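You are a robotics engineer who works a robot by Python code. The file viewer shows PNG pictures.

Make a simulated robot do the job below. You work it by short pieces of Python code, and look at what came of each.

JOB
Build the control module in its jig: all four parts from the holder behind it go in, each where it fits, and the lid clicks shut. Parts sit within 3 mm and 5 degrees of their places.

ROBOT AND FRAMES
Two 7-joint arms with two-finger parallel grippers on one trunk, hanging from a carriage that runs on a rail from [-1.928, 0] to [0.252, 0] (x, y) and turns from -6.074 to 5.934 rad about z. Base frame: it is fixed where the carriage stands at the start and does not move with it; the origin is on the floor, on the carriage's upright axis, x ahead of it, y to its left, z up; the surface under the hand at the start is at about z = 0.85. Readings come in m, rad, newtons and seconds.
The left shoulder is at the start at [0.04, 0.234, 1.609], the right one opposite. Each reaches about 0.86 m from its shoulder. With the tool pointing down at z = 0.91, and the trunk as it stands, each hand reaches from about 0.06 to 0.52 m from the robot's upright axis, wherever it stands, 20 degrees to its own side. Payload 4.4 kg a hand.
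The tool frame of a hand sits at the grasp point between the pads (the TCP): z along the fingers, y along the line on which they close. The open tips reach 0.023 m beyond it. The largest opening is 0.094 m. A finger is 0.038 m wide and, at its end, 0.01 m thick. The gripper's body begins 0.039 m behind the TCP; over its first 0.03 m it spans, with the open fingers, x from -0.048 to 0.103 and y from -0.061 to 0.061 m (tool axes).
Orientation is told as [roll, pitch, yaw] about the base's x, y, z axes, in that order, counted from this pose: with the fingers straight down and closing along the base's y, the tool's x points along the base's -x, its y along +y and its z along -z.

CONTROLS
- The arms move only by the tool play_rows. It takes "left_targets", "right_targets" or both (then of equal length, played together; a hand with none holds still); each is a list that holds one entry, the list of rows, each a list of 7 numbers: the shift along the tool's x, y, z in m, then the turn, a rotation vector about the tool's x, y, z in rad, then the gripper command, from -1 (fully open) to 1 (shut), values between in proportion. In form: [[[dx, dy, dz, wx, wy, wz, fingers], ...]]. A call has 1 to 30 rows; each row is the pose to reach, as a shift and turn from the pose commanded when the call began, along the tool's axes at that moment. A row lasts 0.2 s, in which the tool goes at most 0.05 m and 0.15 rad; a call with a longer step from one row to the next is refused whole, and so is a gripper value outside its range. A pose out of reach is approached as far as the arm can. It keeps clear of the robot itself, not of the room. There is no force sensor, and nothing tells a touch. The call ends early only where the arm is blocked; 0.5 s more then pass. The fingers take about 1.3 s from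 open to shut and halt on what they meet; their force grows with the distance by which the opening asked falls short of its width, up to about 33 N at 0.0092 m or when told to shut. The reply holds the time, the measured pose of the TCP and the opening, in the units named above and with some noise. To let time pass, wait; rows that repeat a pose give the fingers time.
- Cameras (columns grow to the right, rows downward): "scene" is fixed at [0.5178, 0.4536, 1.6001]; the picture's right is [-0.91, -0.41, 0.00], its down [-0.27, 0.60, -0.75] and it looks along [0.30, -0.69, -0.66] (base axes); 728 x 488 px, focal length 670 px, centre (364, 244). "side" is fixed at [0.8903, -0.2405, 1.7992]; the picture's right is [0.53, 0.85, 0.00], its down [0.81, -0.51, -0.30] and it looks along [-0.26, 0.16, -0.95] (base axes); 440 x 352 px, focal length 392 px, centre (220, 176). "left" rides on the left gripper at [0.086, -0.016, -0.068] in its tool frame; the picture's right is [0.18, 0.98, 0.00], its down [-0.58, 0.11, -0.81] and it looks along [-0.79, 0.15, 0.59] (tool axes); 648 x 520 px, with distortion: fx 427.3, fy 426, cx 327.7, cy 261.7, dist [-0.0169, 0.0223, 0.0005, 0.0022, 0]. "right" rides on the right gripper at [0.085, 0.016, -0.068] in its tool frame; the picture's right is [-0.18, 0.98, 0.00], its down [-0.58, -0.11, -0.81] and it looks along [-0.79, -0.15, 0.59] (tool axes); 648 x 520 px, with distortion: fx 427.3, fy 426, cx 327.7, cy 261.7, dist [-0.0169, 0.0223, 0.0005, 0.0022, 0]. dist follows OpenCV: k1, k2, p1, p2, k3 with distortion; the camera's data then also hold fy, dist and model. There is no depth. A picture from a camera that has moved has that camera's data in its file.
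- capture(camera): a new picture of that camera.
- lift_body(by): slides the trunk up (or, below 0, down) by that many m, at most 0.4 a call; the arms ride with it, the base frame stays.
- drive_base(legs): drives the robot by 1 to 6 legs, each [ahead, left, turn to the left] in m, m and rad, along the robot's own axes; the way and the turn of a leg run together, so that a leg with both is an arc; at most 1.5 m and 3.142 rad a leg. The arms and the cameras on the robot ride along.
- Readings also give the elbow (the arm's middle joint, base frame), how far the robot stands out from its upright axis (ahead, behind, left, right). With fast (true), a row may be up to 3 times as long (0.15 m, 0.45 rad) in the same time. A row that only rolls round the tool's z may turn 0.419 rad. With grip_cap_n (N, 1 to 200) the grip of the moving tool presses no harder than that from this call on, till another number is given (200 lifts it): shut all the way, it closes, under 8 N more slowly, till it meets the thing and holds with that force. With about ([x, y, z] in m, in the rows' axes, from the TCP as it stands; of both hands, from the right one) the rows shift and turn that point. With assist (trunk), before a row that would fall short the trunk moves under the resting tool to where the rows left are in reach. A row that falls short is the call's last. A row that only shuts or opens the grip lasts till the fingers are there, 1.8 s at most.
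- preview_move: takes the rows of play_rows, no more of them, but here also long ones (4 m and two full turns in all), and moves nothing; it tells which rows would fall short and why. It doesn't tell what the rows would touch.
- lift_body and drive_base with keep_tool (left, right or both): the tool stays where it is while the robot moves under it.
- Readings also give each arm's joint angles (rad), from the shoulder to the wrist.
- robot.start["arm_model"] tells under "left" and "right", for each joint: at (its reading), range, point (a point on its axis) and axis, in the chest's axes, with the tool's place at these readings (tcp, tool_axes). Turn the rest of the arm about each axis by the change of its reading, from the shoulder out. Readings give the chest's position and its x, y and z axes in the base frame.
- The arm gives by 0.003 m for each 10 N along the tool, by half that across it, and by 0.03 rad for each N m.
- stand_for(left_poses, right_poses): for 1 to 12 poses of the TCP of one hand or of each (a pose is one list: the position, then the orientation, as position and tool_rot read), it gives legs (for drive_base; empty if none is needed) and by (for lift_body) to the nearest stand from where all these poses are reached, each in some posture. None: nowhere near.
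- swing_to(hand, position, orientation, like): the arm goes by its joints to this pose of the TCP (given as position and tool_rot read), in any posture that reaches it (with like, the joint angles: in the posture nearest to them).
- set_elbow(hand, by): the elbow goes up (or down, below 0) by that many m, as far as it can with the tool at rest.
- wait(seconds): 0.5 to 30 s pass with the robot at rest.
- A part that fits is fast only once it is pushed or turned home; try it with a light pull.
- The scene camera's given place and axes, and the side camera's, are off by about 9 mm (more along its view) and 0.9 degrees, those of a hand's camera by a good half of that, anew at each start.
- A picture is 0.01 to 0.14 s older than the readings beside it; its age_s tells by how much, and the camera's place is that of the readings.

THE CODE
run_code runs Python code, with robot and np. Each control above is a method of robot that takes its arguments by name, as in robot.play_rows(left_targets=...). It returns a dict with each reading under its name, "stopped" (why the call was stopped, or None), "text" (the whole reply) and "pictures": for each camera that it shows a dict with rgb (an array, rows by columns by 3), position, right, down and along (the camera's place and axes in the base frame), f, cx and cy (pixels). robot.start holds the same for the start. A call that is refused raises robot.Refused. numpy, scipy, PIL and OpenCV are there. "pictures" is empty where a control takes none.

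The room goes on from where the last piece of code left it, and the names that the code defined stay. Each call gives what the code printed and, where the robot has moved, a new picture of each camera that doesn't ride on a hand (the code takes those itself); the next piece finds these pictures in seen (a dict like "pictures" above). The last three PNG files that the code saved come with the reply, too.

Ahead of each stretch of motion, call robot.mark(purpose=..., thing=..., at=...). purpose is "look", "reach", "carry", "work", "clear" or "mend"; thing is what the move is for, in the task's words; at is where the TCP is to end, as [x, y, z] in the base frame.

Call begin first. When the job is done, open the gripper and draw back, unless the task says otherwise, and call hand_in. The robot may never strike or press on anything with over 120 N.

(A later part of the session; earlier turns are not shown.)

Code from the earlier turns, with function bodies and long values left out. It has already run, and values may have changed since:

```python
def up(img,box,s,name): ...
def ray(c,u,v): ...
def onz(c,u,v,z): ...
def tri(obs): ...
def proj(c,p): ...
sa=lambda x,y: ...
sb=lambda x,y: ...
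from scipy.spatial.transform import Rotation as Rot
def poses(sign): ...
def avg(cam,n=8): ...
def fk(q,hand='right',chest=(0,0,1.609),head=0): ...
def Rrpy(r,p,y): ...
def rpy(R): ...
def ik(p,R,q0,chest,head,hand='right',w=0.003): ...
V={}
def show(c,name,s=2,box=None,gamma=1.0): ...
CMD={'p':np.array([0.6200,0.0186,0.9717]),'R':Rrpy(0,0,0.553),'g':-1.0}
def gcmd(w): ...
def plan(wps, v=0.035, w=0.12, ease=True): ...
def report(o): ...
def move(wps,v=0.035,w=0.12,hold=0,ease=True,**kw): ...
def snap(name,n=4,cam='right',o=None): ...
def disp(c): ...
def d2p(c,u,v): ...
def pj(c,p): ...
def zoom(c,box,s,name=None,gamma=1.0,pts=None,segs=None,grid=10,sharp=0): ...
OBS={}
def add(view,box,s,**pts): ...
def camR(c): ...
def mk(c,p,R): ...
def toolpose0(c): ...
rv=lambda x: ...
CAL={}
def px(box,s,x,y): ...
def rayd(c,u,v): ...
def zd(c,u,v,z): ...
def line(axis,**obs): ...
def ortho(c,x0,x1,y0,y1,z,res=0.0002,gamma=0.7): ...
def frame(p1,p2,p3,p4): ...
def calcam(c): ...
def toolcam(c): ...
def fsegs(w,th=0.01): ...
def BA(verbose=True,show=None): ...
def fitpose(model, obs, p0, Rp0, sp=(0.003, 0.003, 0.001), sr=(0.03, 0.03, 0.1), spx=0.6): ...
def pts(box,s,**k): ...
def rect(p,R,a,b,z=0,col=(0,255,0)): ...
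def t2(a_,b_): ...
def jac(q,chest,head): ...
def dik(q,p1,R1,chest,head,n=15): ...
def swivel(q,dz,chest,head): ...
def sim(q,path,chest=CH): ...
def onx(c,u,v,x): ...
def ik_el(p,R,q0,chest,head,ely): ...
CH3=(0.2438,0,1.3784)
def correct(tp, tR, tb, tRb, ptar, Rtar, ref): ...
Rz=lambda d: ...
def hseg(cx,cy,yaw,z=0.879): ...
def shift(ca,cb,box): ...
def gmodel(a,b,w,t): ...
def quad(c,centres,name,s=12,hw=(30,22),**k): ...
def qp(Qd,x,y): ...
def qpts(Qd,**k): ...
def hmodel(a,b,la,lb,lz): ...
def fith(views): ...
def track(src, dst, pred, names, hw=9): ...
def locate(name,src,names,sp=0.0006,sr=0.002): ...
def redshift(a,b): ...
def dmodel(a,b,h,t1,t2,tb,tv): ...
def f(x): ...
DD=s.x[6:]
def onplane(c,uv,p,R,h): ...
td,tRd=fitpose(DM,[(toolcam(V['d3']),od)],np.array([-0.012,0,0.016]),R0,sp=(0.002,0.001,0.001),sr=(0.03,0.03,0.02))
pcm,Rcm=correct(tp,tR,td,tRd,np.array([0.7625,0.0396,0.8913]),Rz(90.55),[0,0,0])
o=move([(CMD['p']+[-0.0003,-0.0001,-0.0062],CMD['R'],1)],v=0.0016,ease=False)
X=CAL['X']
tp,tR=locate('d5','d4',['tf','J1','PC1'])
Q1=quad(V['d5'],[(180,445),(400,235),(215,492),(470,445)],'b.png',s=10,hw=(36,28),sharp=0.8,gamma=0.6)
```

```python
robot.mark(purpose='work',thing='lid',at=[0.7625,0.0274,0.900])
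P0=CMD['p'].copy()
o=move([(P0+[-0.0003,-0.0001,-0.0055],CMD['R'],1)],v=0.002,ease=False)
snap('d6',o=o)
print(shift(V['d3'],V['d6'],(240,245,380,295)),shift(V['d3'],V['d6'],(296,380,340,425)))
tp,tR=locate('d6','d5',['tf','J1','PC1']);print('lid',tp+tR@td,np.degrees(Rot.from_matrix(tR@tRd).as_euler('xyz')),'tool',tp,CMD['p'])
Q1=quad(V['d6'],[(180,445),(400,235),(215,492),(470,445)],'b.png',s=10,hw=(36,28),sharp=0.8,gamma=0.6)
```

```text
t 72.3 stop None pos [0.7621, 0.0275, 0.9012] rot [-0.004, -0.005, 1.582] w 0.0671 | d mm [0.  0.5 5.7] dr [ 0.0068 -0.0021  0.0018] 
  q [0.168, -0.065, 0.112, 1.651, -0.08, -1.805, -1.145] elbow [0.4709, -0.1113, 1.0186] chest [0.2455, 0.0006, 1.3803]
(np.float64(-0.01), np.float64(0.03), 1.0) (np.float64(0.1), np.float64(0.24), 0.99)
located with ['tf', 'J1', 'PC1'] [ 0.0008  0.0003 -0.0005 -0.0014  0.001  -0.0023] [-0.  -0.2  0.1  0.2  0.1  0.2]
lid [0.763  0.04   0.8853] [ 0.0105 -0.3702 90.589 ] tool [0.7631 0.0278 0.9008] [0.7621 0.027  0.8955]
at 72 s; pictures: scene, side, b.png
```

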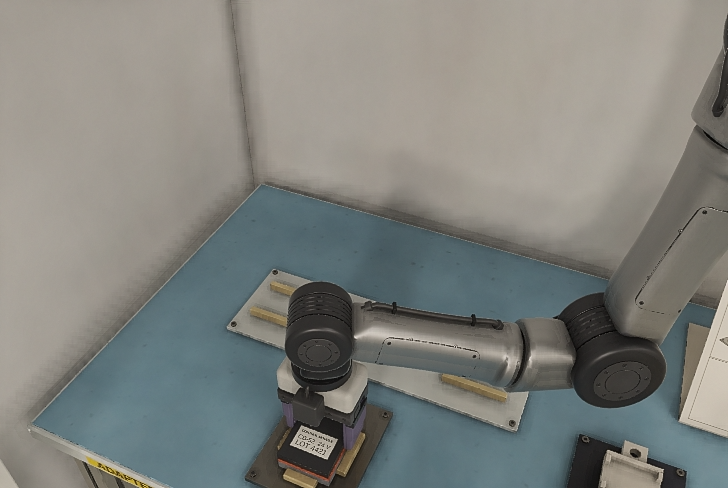

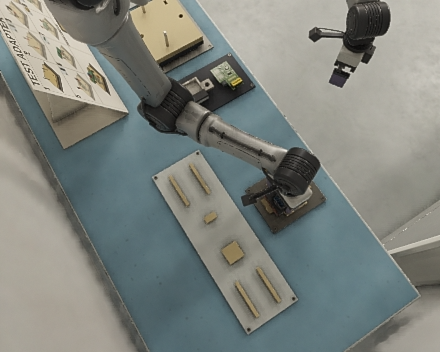

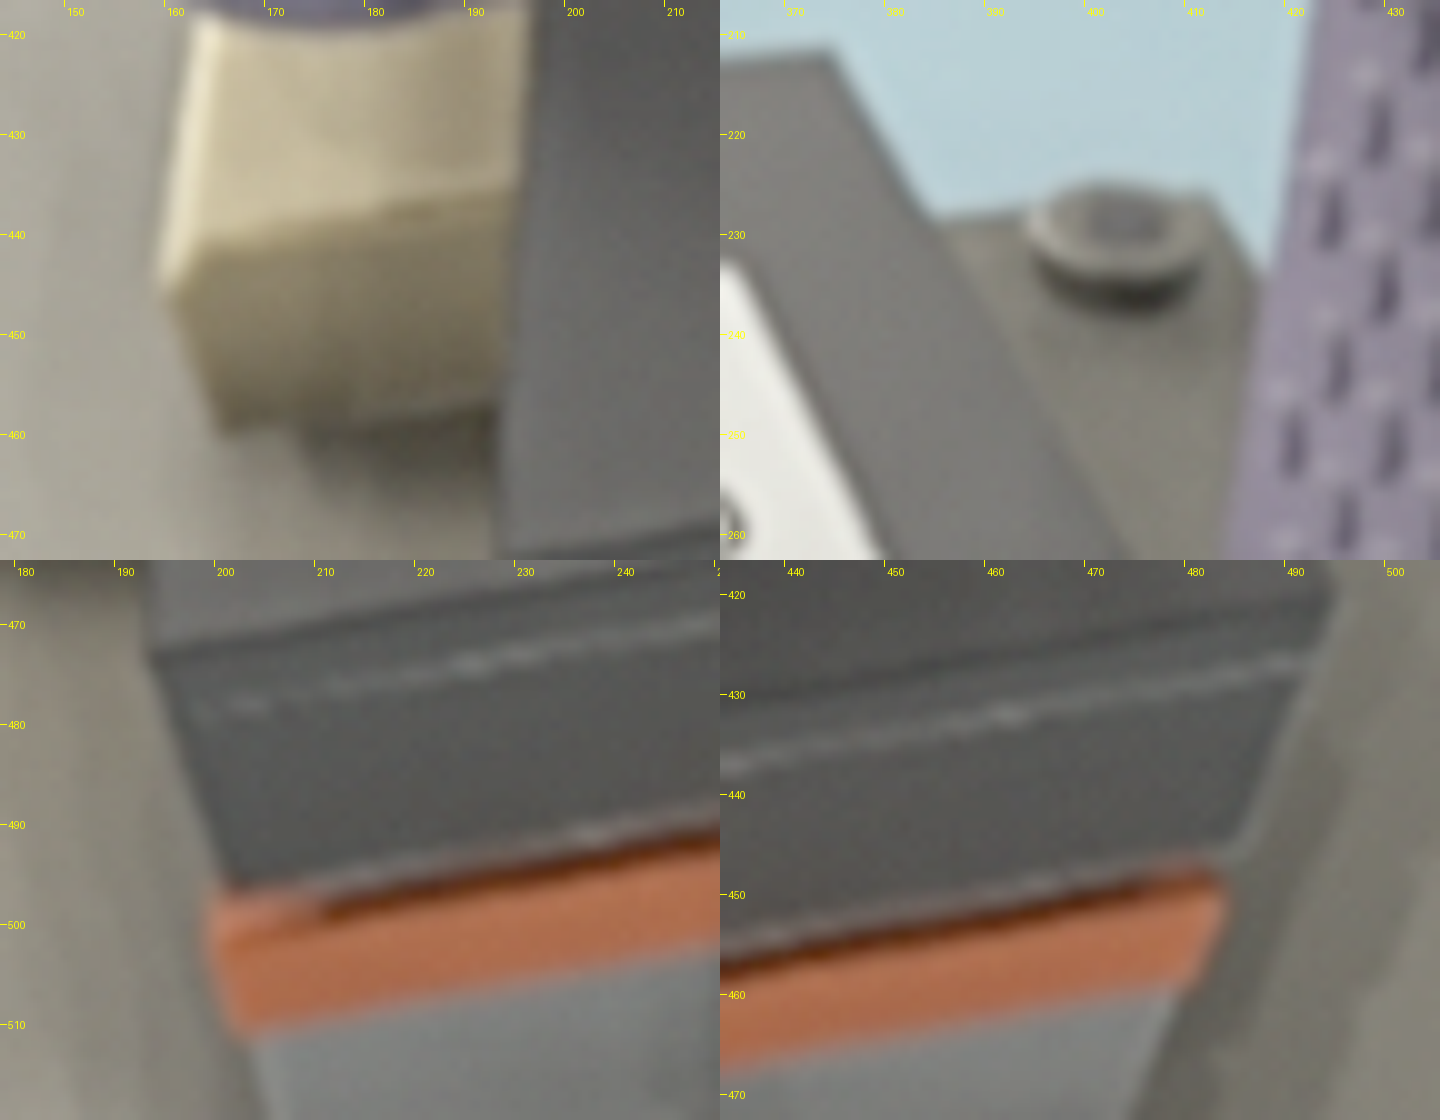

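```python
o=move([(P0+[-0.0003,-0.0001,-0.012],CMD['R'],1)],v=0.002,ease=False)
snap('d7',o=o)
print(shift(V['d3'],V['d7'],(240,245,380,295)),shift(V['d3'],V['d7'],(296,380,340,425)))
tp,tR=locate('d7','d6',['tf','J1','PC1']);print('lid',tp+tR@td,np.degrees(Rot.from_matrix(tR@tRd).as_euler('xyz')),'tool',tp,CMD['p'])
Q1=quad(V['d7'],[(180,445),(400,235),(215,492),(470,445)],'b.png',s=10,hw=(36,28),sharp=0.8,gamma=0.6)
```

```text
t 73.3 stop None pos [0.7627, 0.0275, 0.8996] rot [-0.004, -0.005, 1.582] w 0.0671 | d mm [ 0.6  0.5 10.6] dr [ 0.0068 -0.0021  0.0018] 
  q [0.166, -0.065, 0.11, 1.649, -0.08, -1.801, -1.143] elbow [0.4709, -0.1113, 1.0186] chest [0.2455, 0.0004, 1.3804]
(np.float64(-0.08), np.float64(0.04), 1.0) (np.float64(0.05), np.float64(0.27), 0.99)
located with ['tf', 'J1', 'PC1'] [ 0.0003  0.     -0.0003 -0.0015  0.0013 -0.003 ] [-0.1 -0.2  0.1  0.2  0.3  0.2]
lid [0.7627 0.0401 0.8843] [-0.017  -0.3585 90.5488] tool [0.7628 0.0278 0.8999] [0.7621 0.027  0.889 ]
at 73 s; pictures: scene, side, b.png
```

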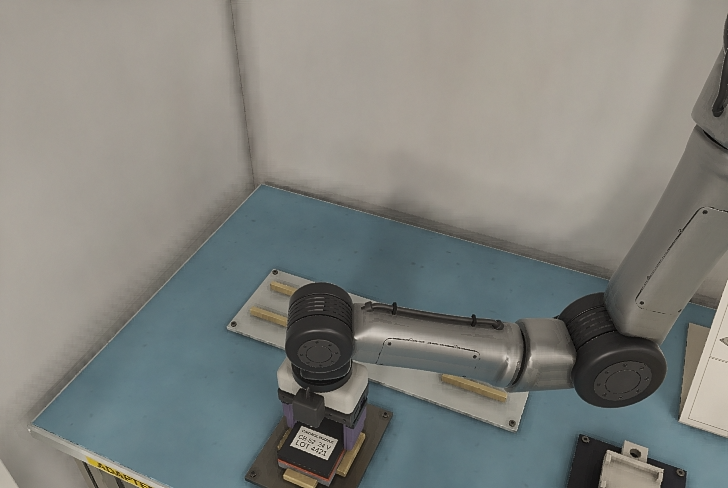

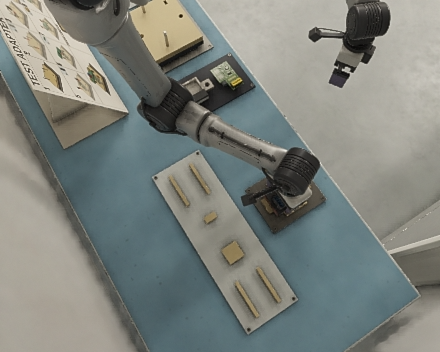

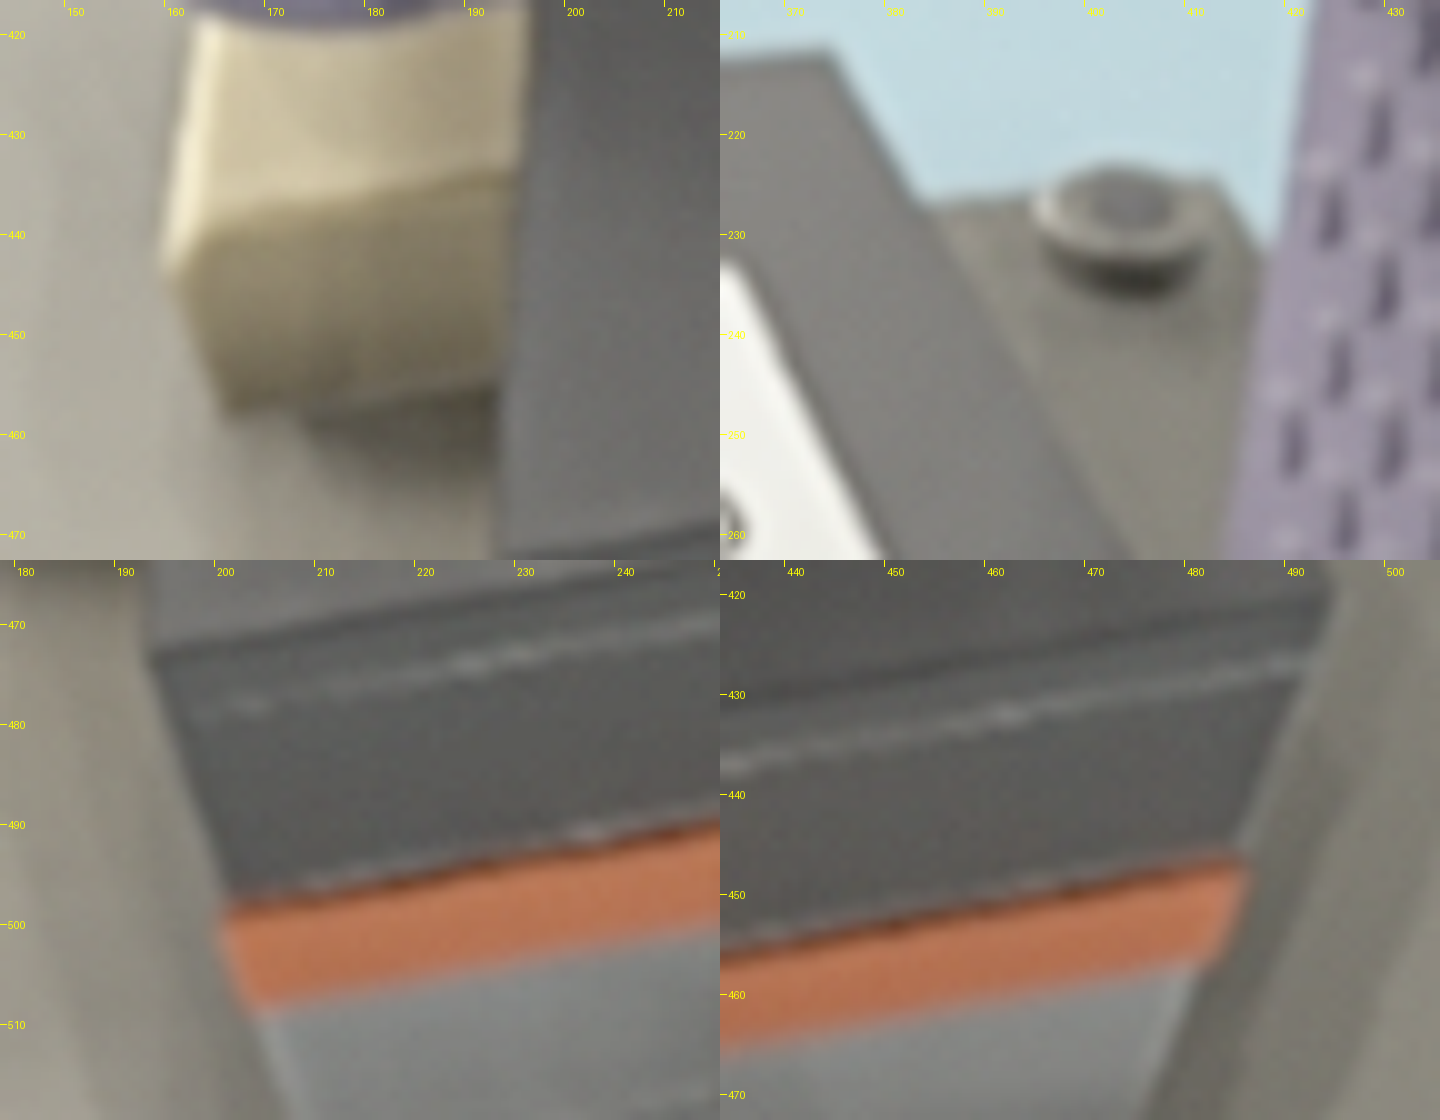

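```python
robot.mark(purpose='work',thing='lid',at=[0.7625,0.0274,0.9028])
o=move([(P0+[0,0.0002,0.0018],CMD['R'],1)],v=0.004,ease=False)
snap('d8',o=o)
print('lid in hand',shift(V['d7'],V['d8'],(240,245,380,295)),'gasket/housing vs lid',shift(V['d7'],V['d8'],(198,490,240,507)),shift(V['d7'],V['d8'],(455,445,490,470)))
tp,tR=locate('d8','d7',['tf','J1','PC1']);print('lid',tp+tR@td,np.degrees(Rot.from_matrix(tR@tRd).as_euler('xyz')),'tool',tp,CMD['p'])
Q1=quad(V['d8'],[(180,445),(400,235),(215,492),(470,445)],'b.png',s=10,hw=(36,28),sharp=0.8,gamma=0.6)
```

```text
t 74.5 stop None pos [0.7631, 0.0263, 0.9026] rot [0.0, 0.003, 1.581] w 0.0671 | d mm [ 0.7 -1.  -0.2] dr [-0.0012  0.0018  0.0008] 
  q [0.168, -0.061, 0.106, 1.653, -0.084, -1.812, -1.141] elbow [0.4727, -0.1132, 1.0176] chest [0.2452, 0.0007, 1.38]
lid in hand (np.float64(0.1), np.float64(-0.0), 1.0) gasket/housing vs lid (np.float64(0.36), np.float64(0.23), 0.99) (np.float64(0.11), np.float64(0.12), 0.99)
located with ['tf', 'J1', 'PC1'] [ 0.0004  0.0007 -0.0003 -0.0009  0.0009 -0.0016] [ 0.  -0.2 -0.3  0.2  0.4  0.2]
lid [0.7625 0.0399 0.8861] [ 0.175   0.0471 90.5771] tool [0.7626 0.0277 0.9017] [0.7624 0.0273 0.9028]
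at 75 s; pictures: scene, side, b.png
```

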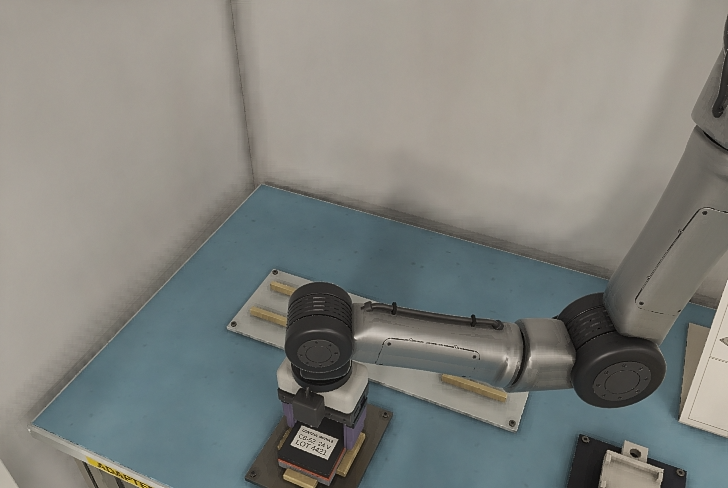

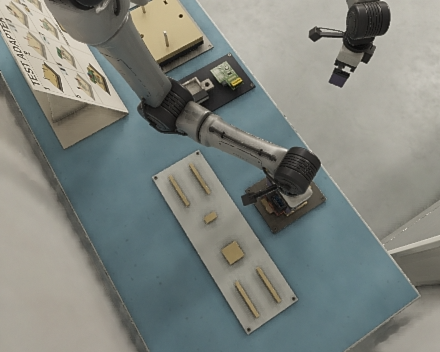

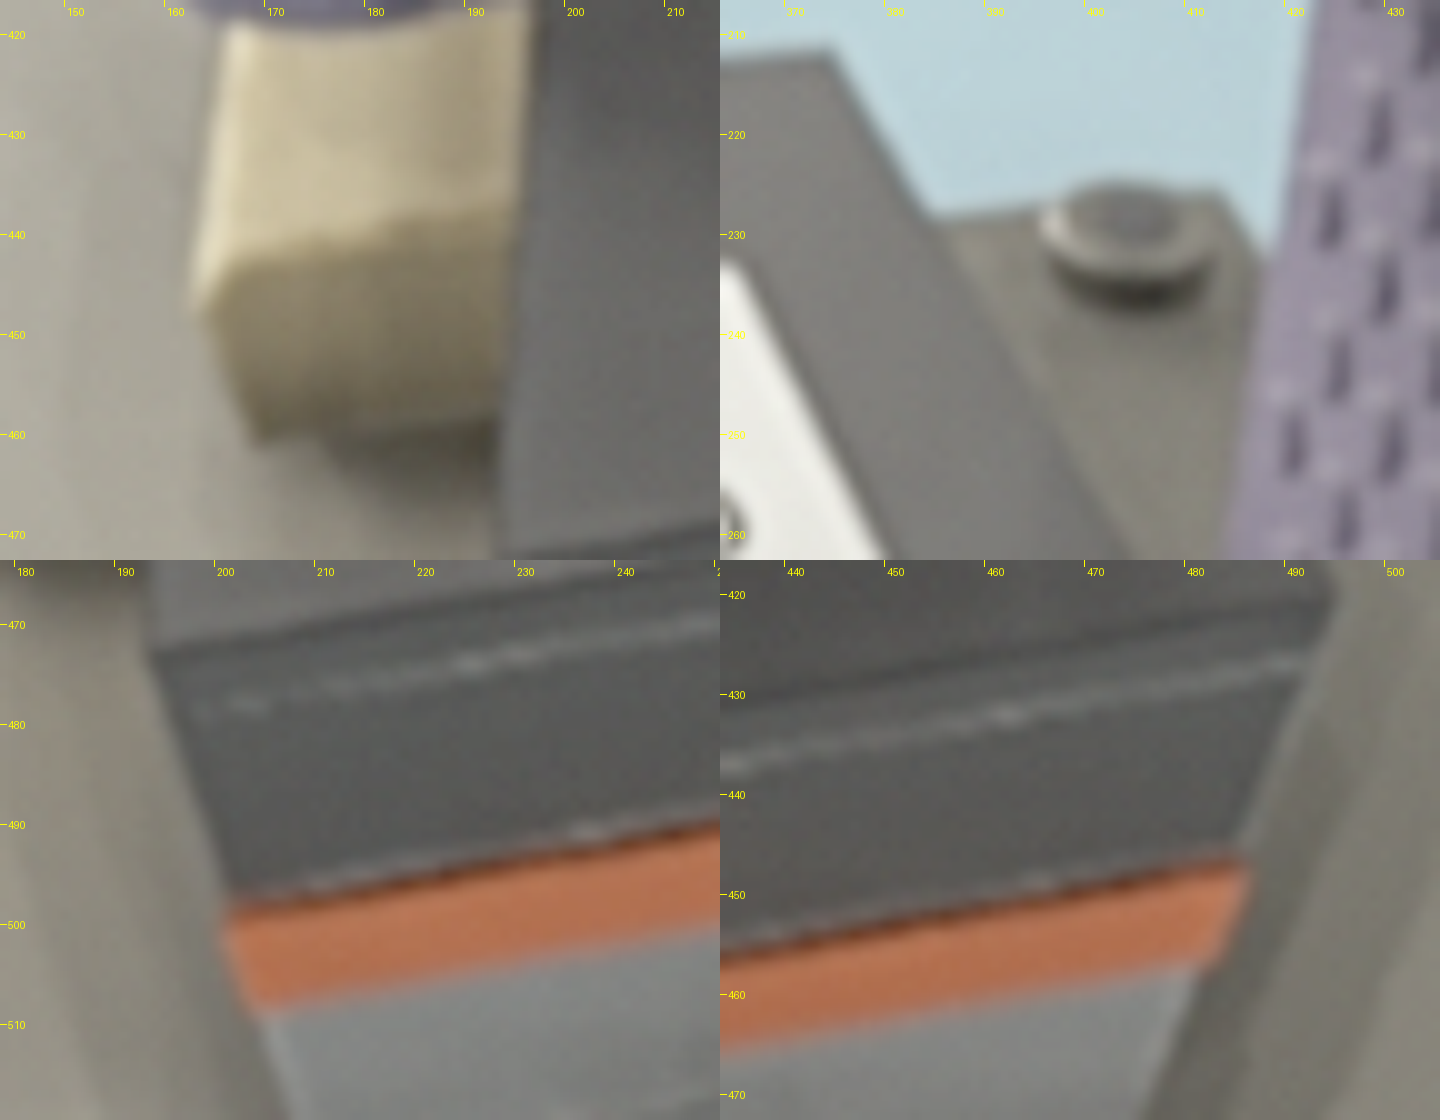

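```python
o=move([(P0+[0,0.0001,-0.0018],CMD['R'],1)],v=0.002,ease=False)
robot.mark(purpose='clear',thing='lid',at=[0.755,-0.02,0.975])
o=move([(CMD['p'],CMD['R'],-1)])
snap('d9',o=o)
path=[(CMD['p']+[0,0,0.035],rpy(CMD['R'])),([0.765,-0.03,0.975],(0,-0.12,1.58))]
sim(np.array(o['right_joint angles']),path,CH3)
o=move([(np.array(p_),Rrpy(*r_),-1) for p_,r_ in path],v=[0.015,0.025])
snap('d10',o=o);X=CAL['X']
zoom(calcam(V['d10']),(150,200,500,520),4,'a.png',sharp=0.7,grid=20,pts=[X[k] for k in ['J1','J3']],gamma=0.65,segs=rect(np.array([0.7625,0.0397,0.8845]),Rz(90.55),DD[0],DD[1]))
sc=CAL['C']['scene'];V['s20']=mk(avg('scene',10),sc['position'],camR(sc))
zoom(V['s20'],(262,380,382,488),9,'b.png',gamma=0.6,segs=rect(np.array([0.7625,0.0397,0.8845]),Rz(90.55),DD[0],DD[1]))
```

```text
t 75.1 stop None pos [0.763, 0.027, 0.9002] rot [-0.002, -0.004, 1.583] w 0.0671 | d mm [ 0.6 -0.2  1. ] dr [ 0.0058 -0.0002  0.0028] 
  q [0.166, -0.061, 0.108, 1.649, -0.077, -1.805, -1.143] elbow [0.4688, -0.1129, 1.0168] chest [0.2451, 0.0007, 1.3802]
t 76.2 stop None pos [0.7629, 0.0273, 0.8994] rot [-0.005, 0.001, 1.582] w 0.0939 | d mm [0.5 0.1 0.2] dr [ 0.0008 -0.0032  0.0018] 
  q [0.166, -0.059, 0.106, 1.646, -0.082, -1.801, -1.141] elbow [0.4688, -0.1129, 1.0168] chest [0.2452, 0.0008, 1.3801]
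    [0.7624 0.0272 0.9342] [ 0.19 -0.06  0.1   1.73 -0.09 -1.91 -1.14] [ 0.4756 -0.1089  1.0167]
    [0.765, -0.03, 0.975] [ 0.15 -0.01  0.25  1.91  0.07 -2.02 -1.24] [ 0.4749 -0.1359  1.0124]
t 78.7 stop None pos [0.7651, -0.0304, 0.9754] rot [0.003, -0.12, 1.581] w 0.0939 | d mm [ 0.1 -0.4  0.4] dr [-0.      0.003   0.0014] 
  q [0.134, 0.035, 0.208, 1.913, 0.131, -2.011, -1.178] elbow [0.4818, -0.1502, 1.0126] chest [0.2452, 0.0007, 1.38]
at 79 s; pictures: scene, side, a.png, b.png
```

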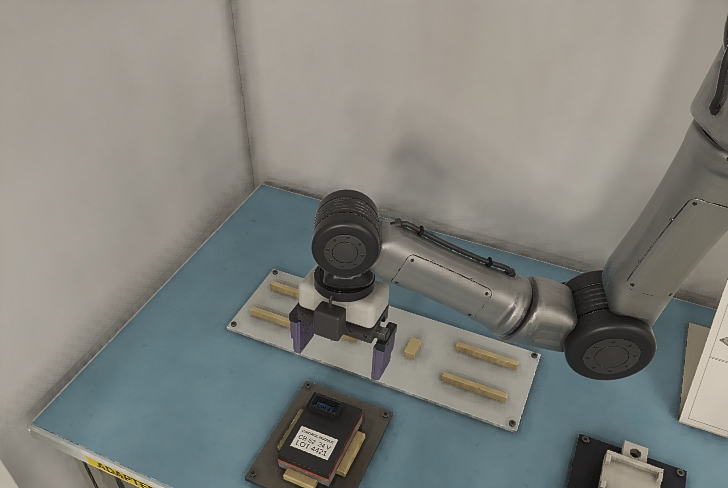

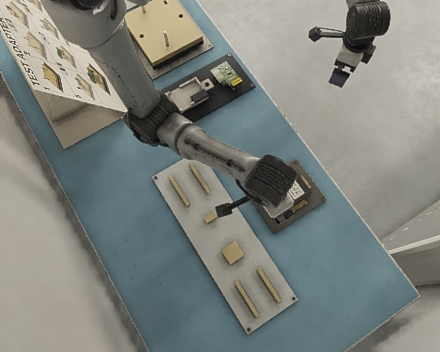

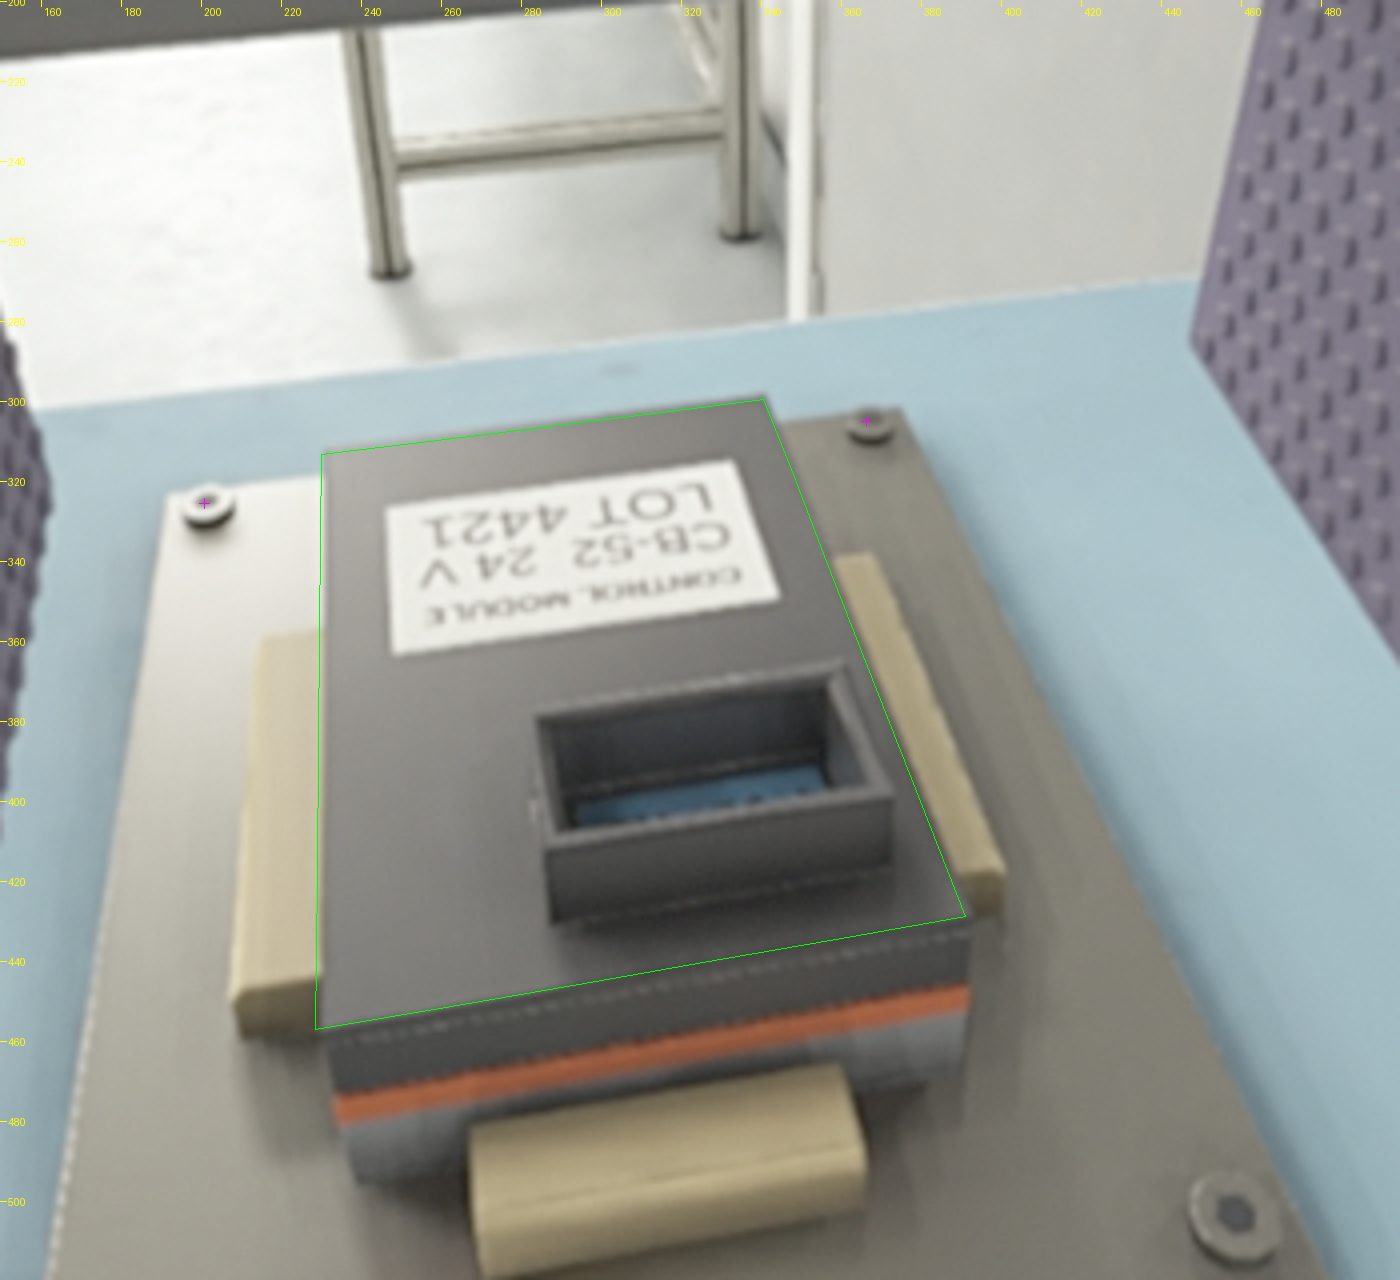

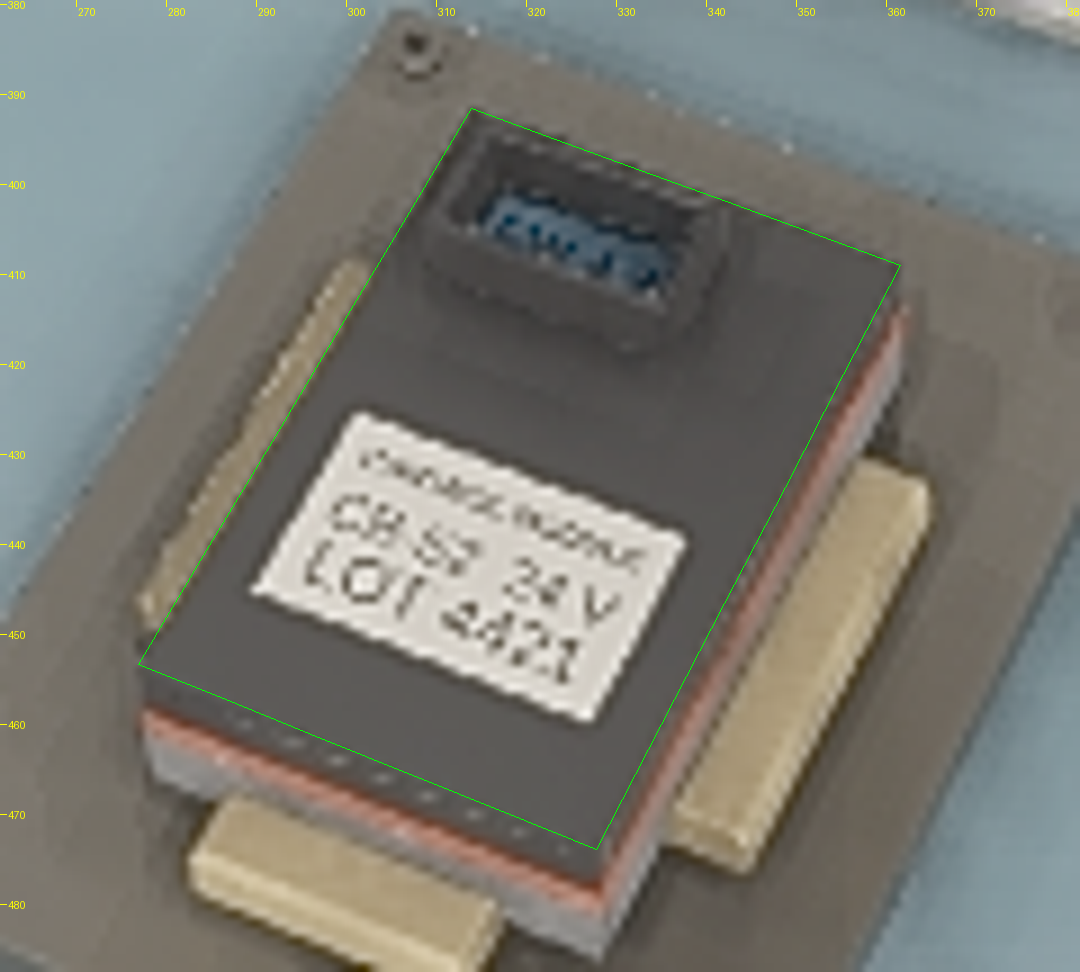

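Request:
hand_in()

```text
Handed in.
```

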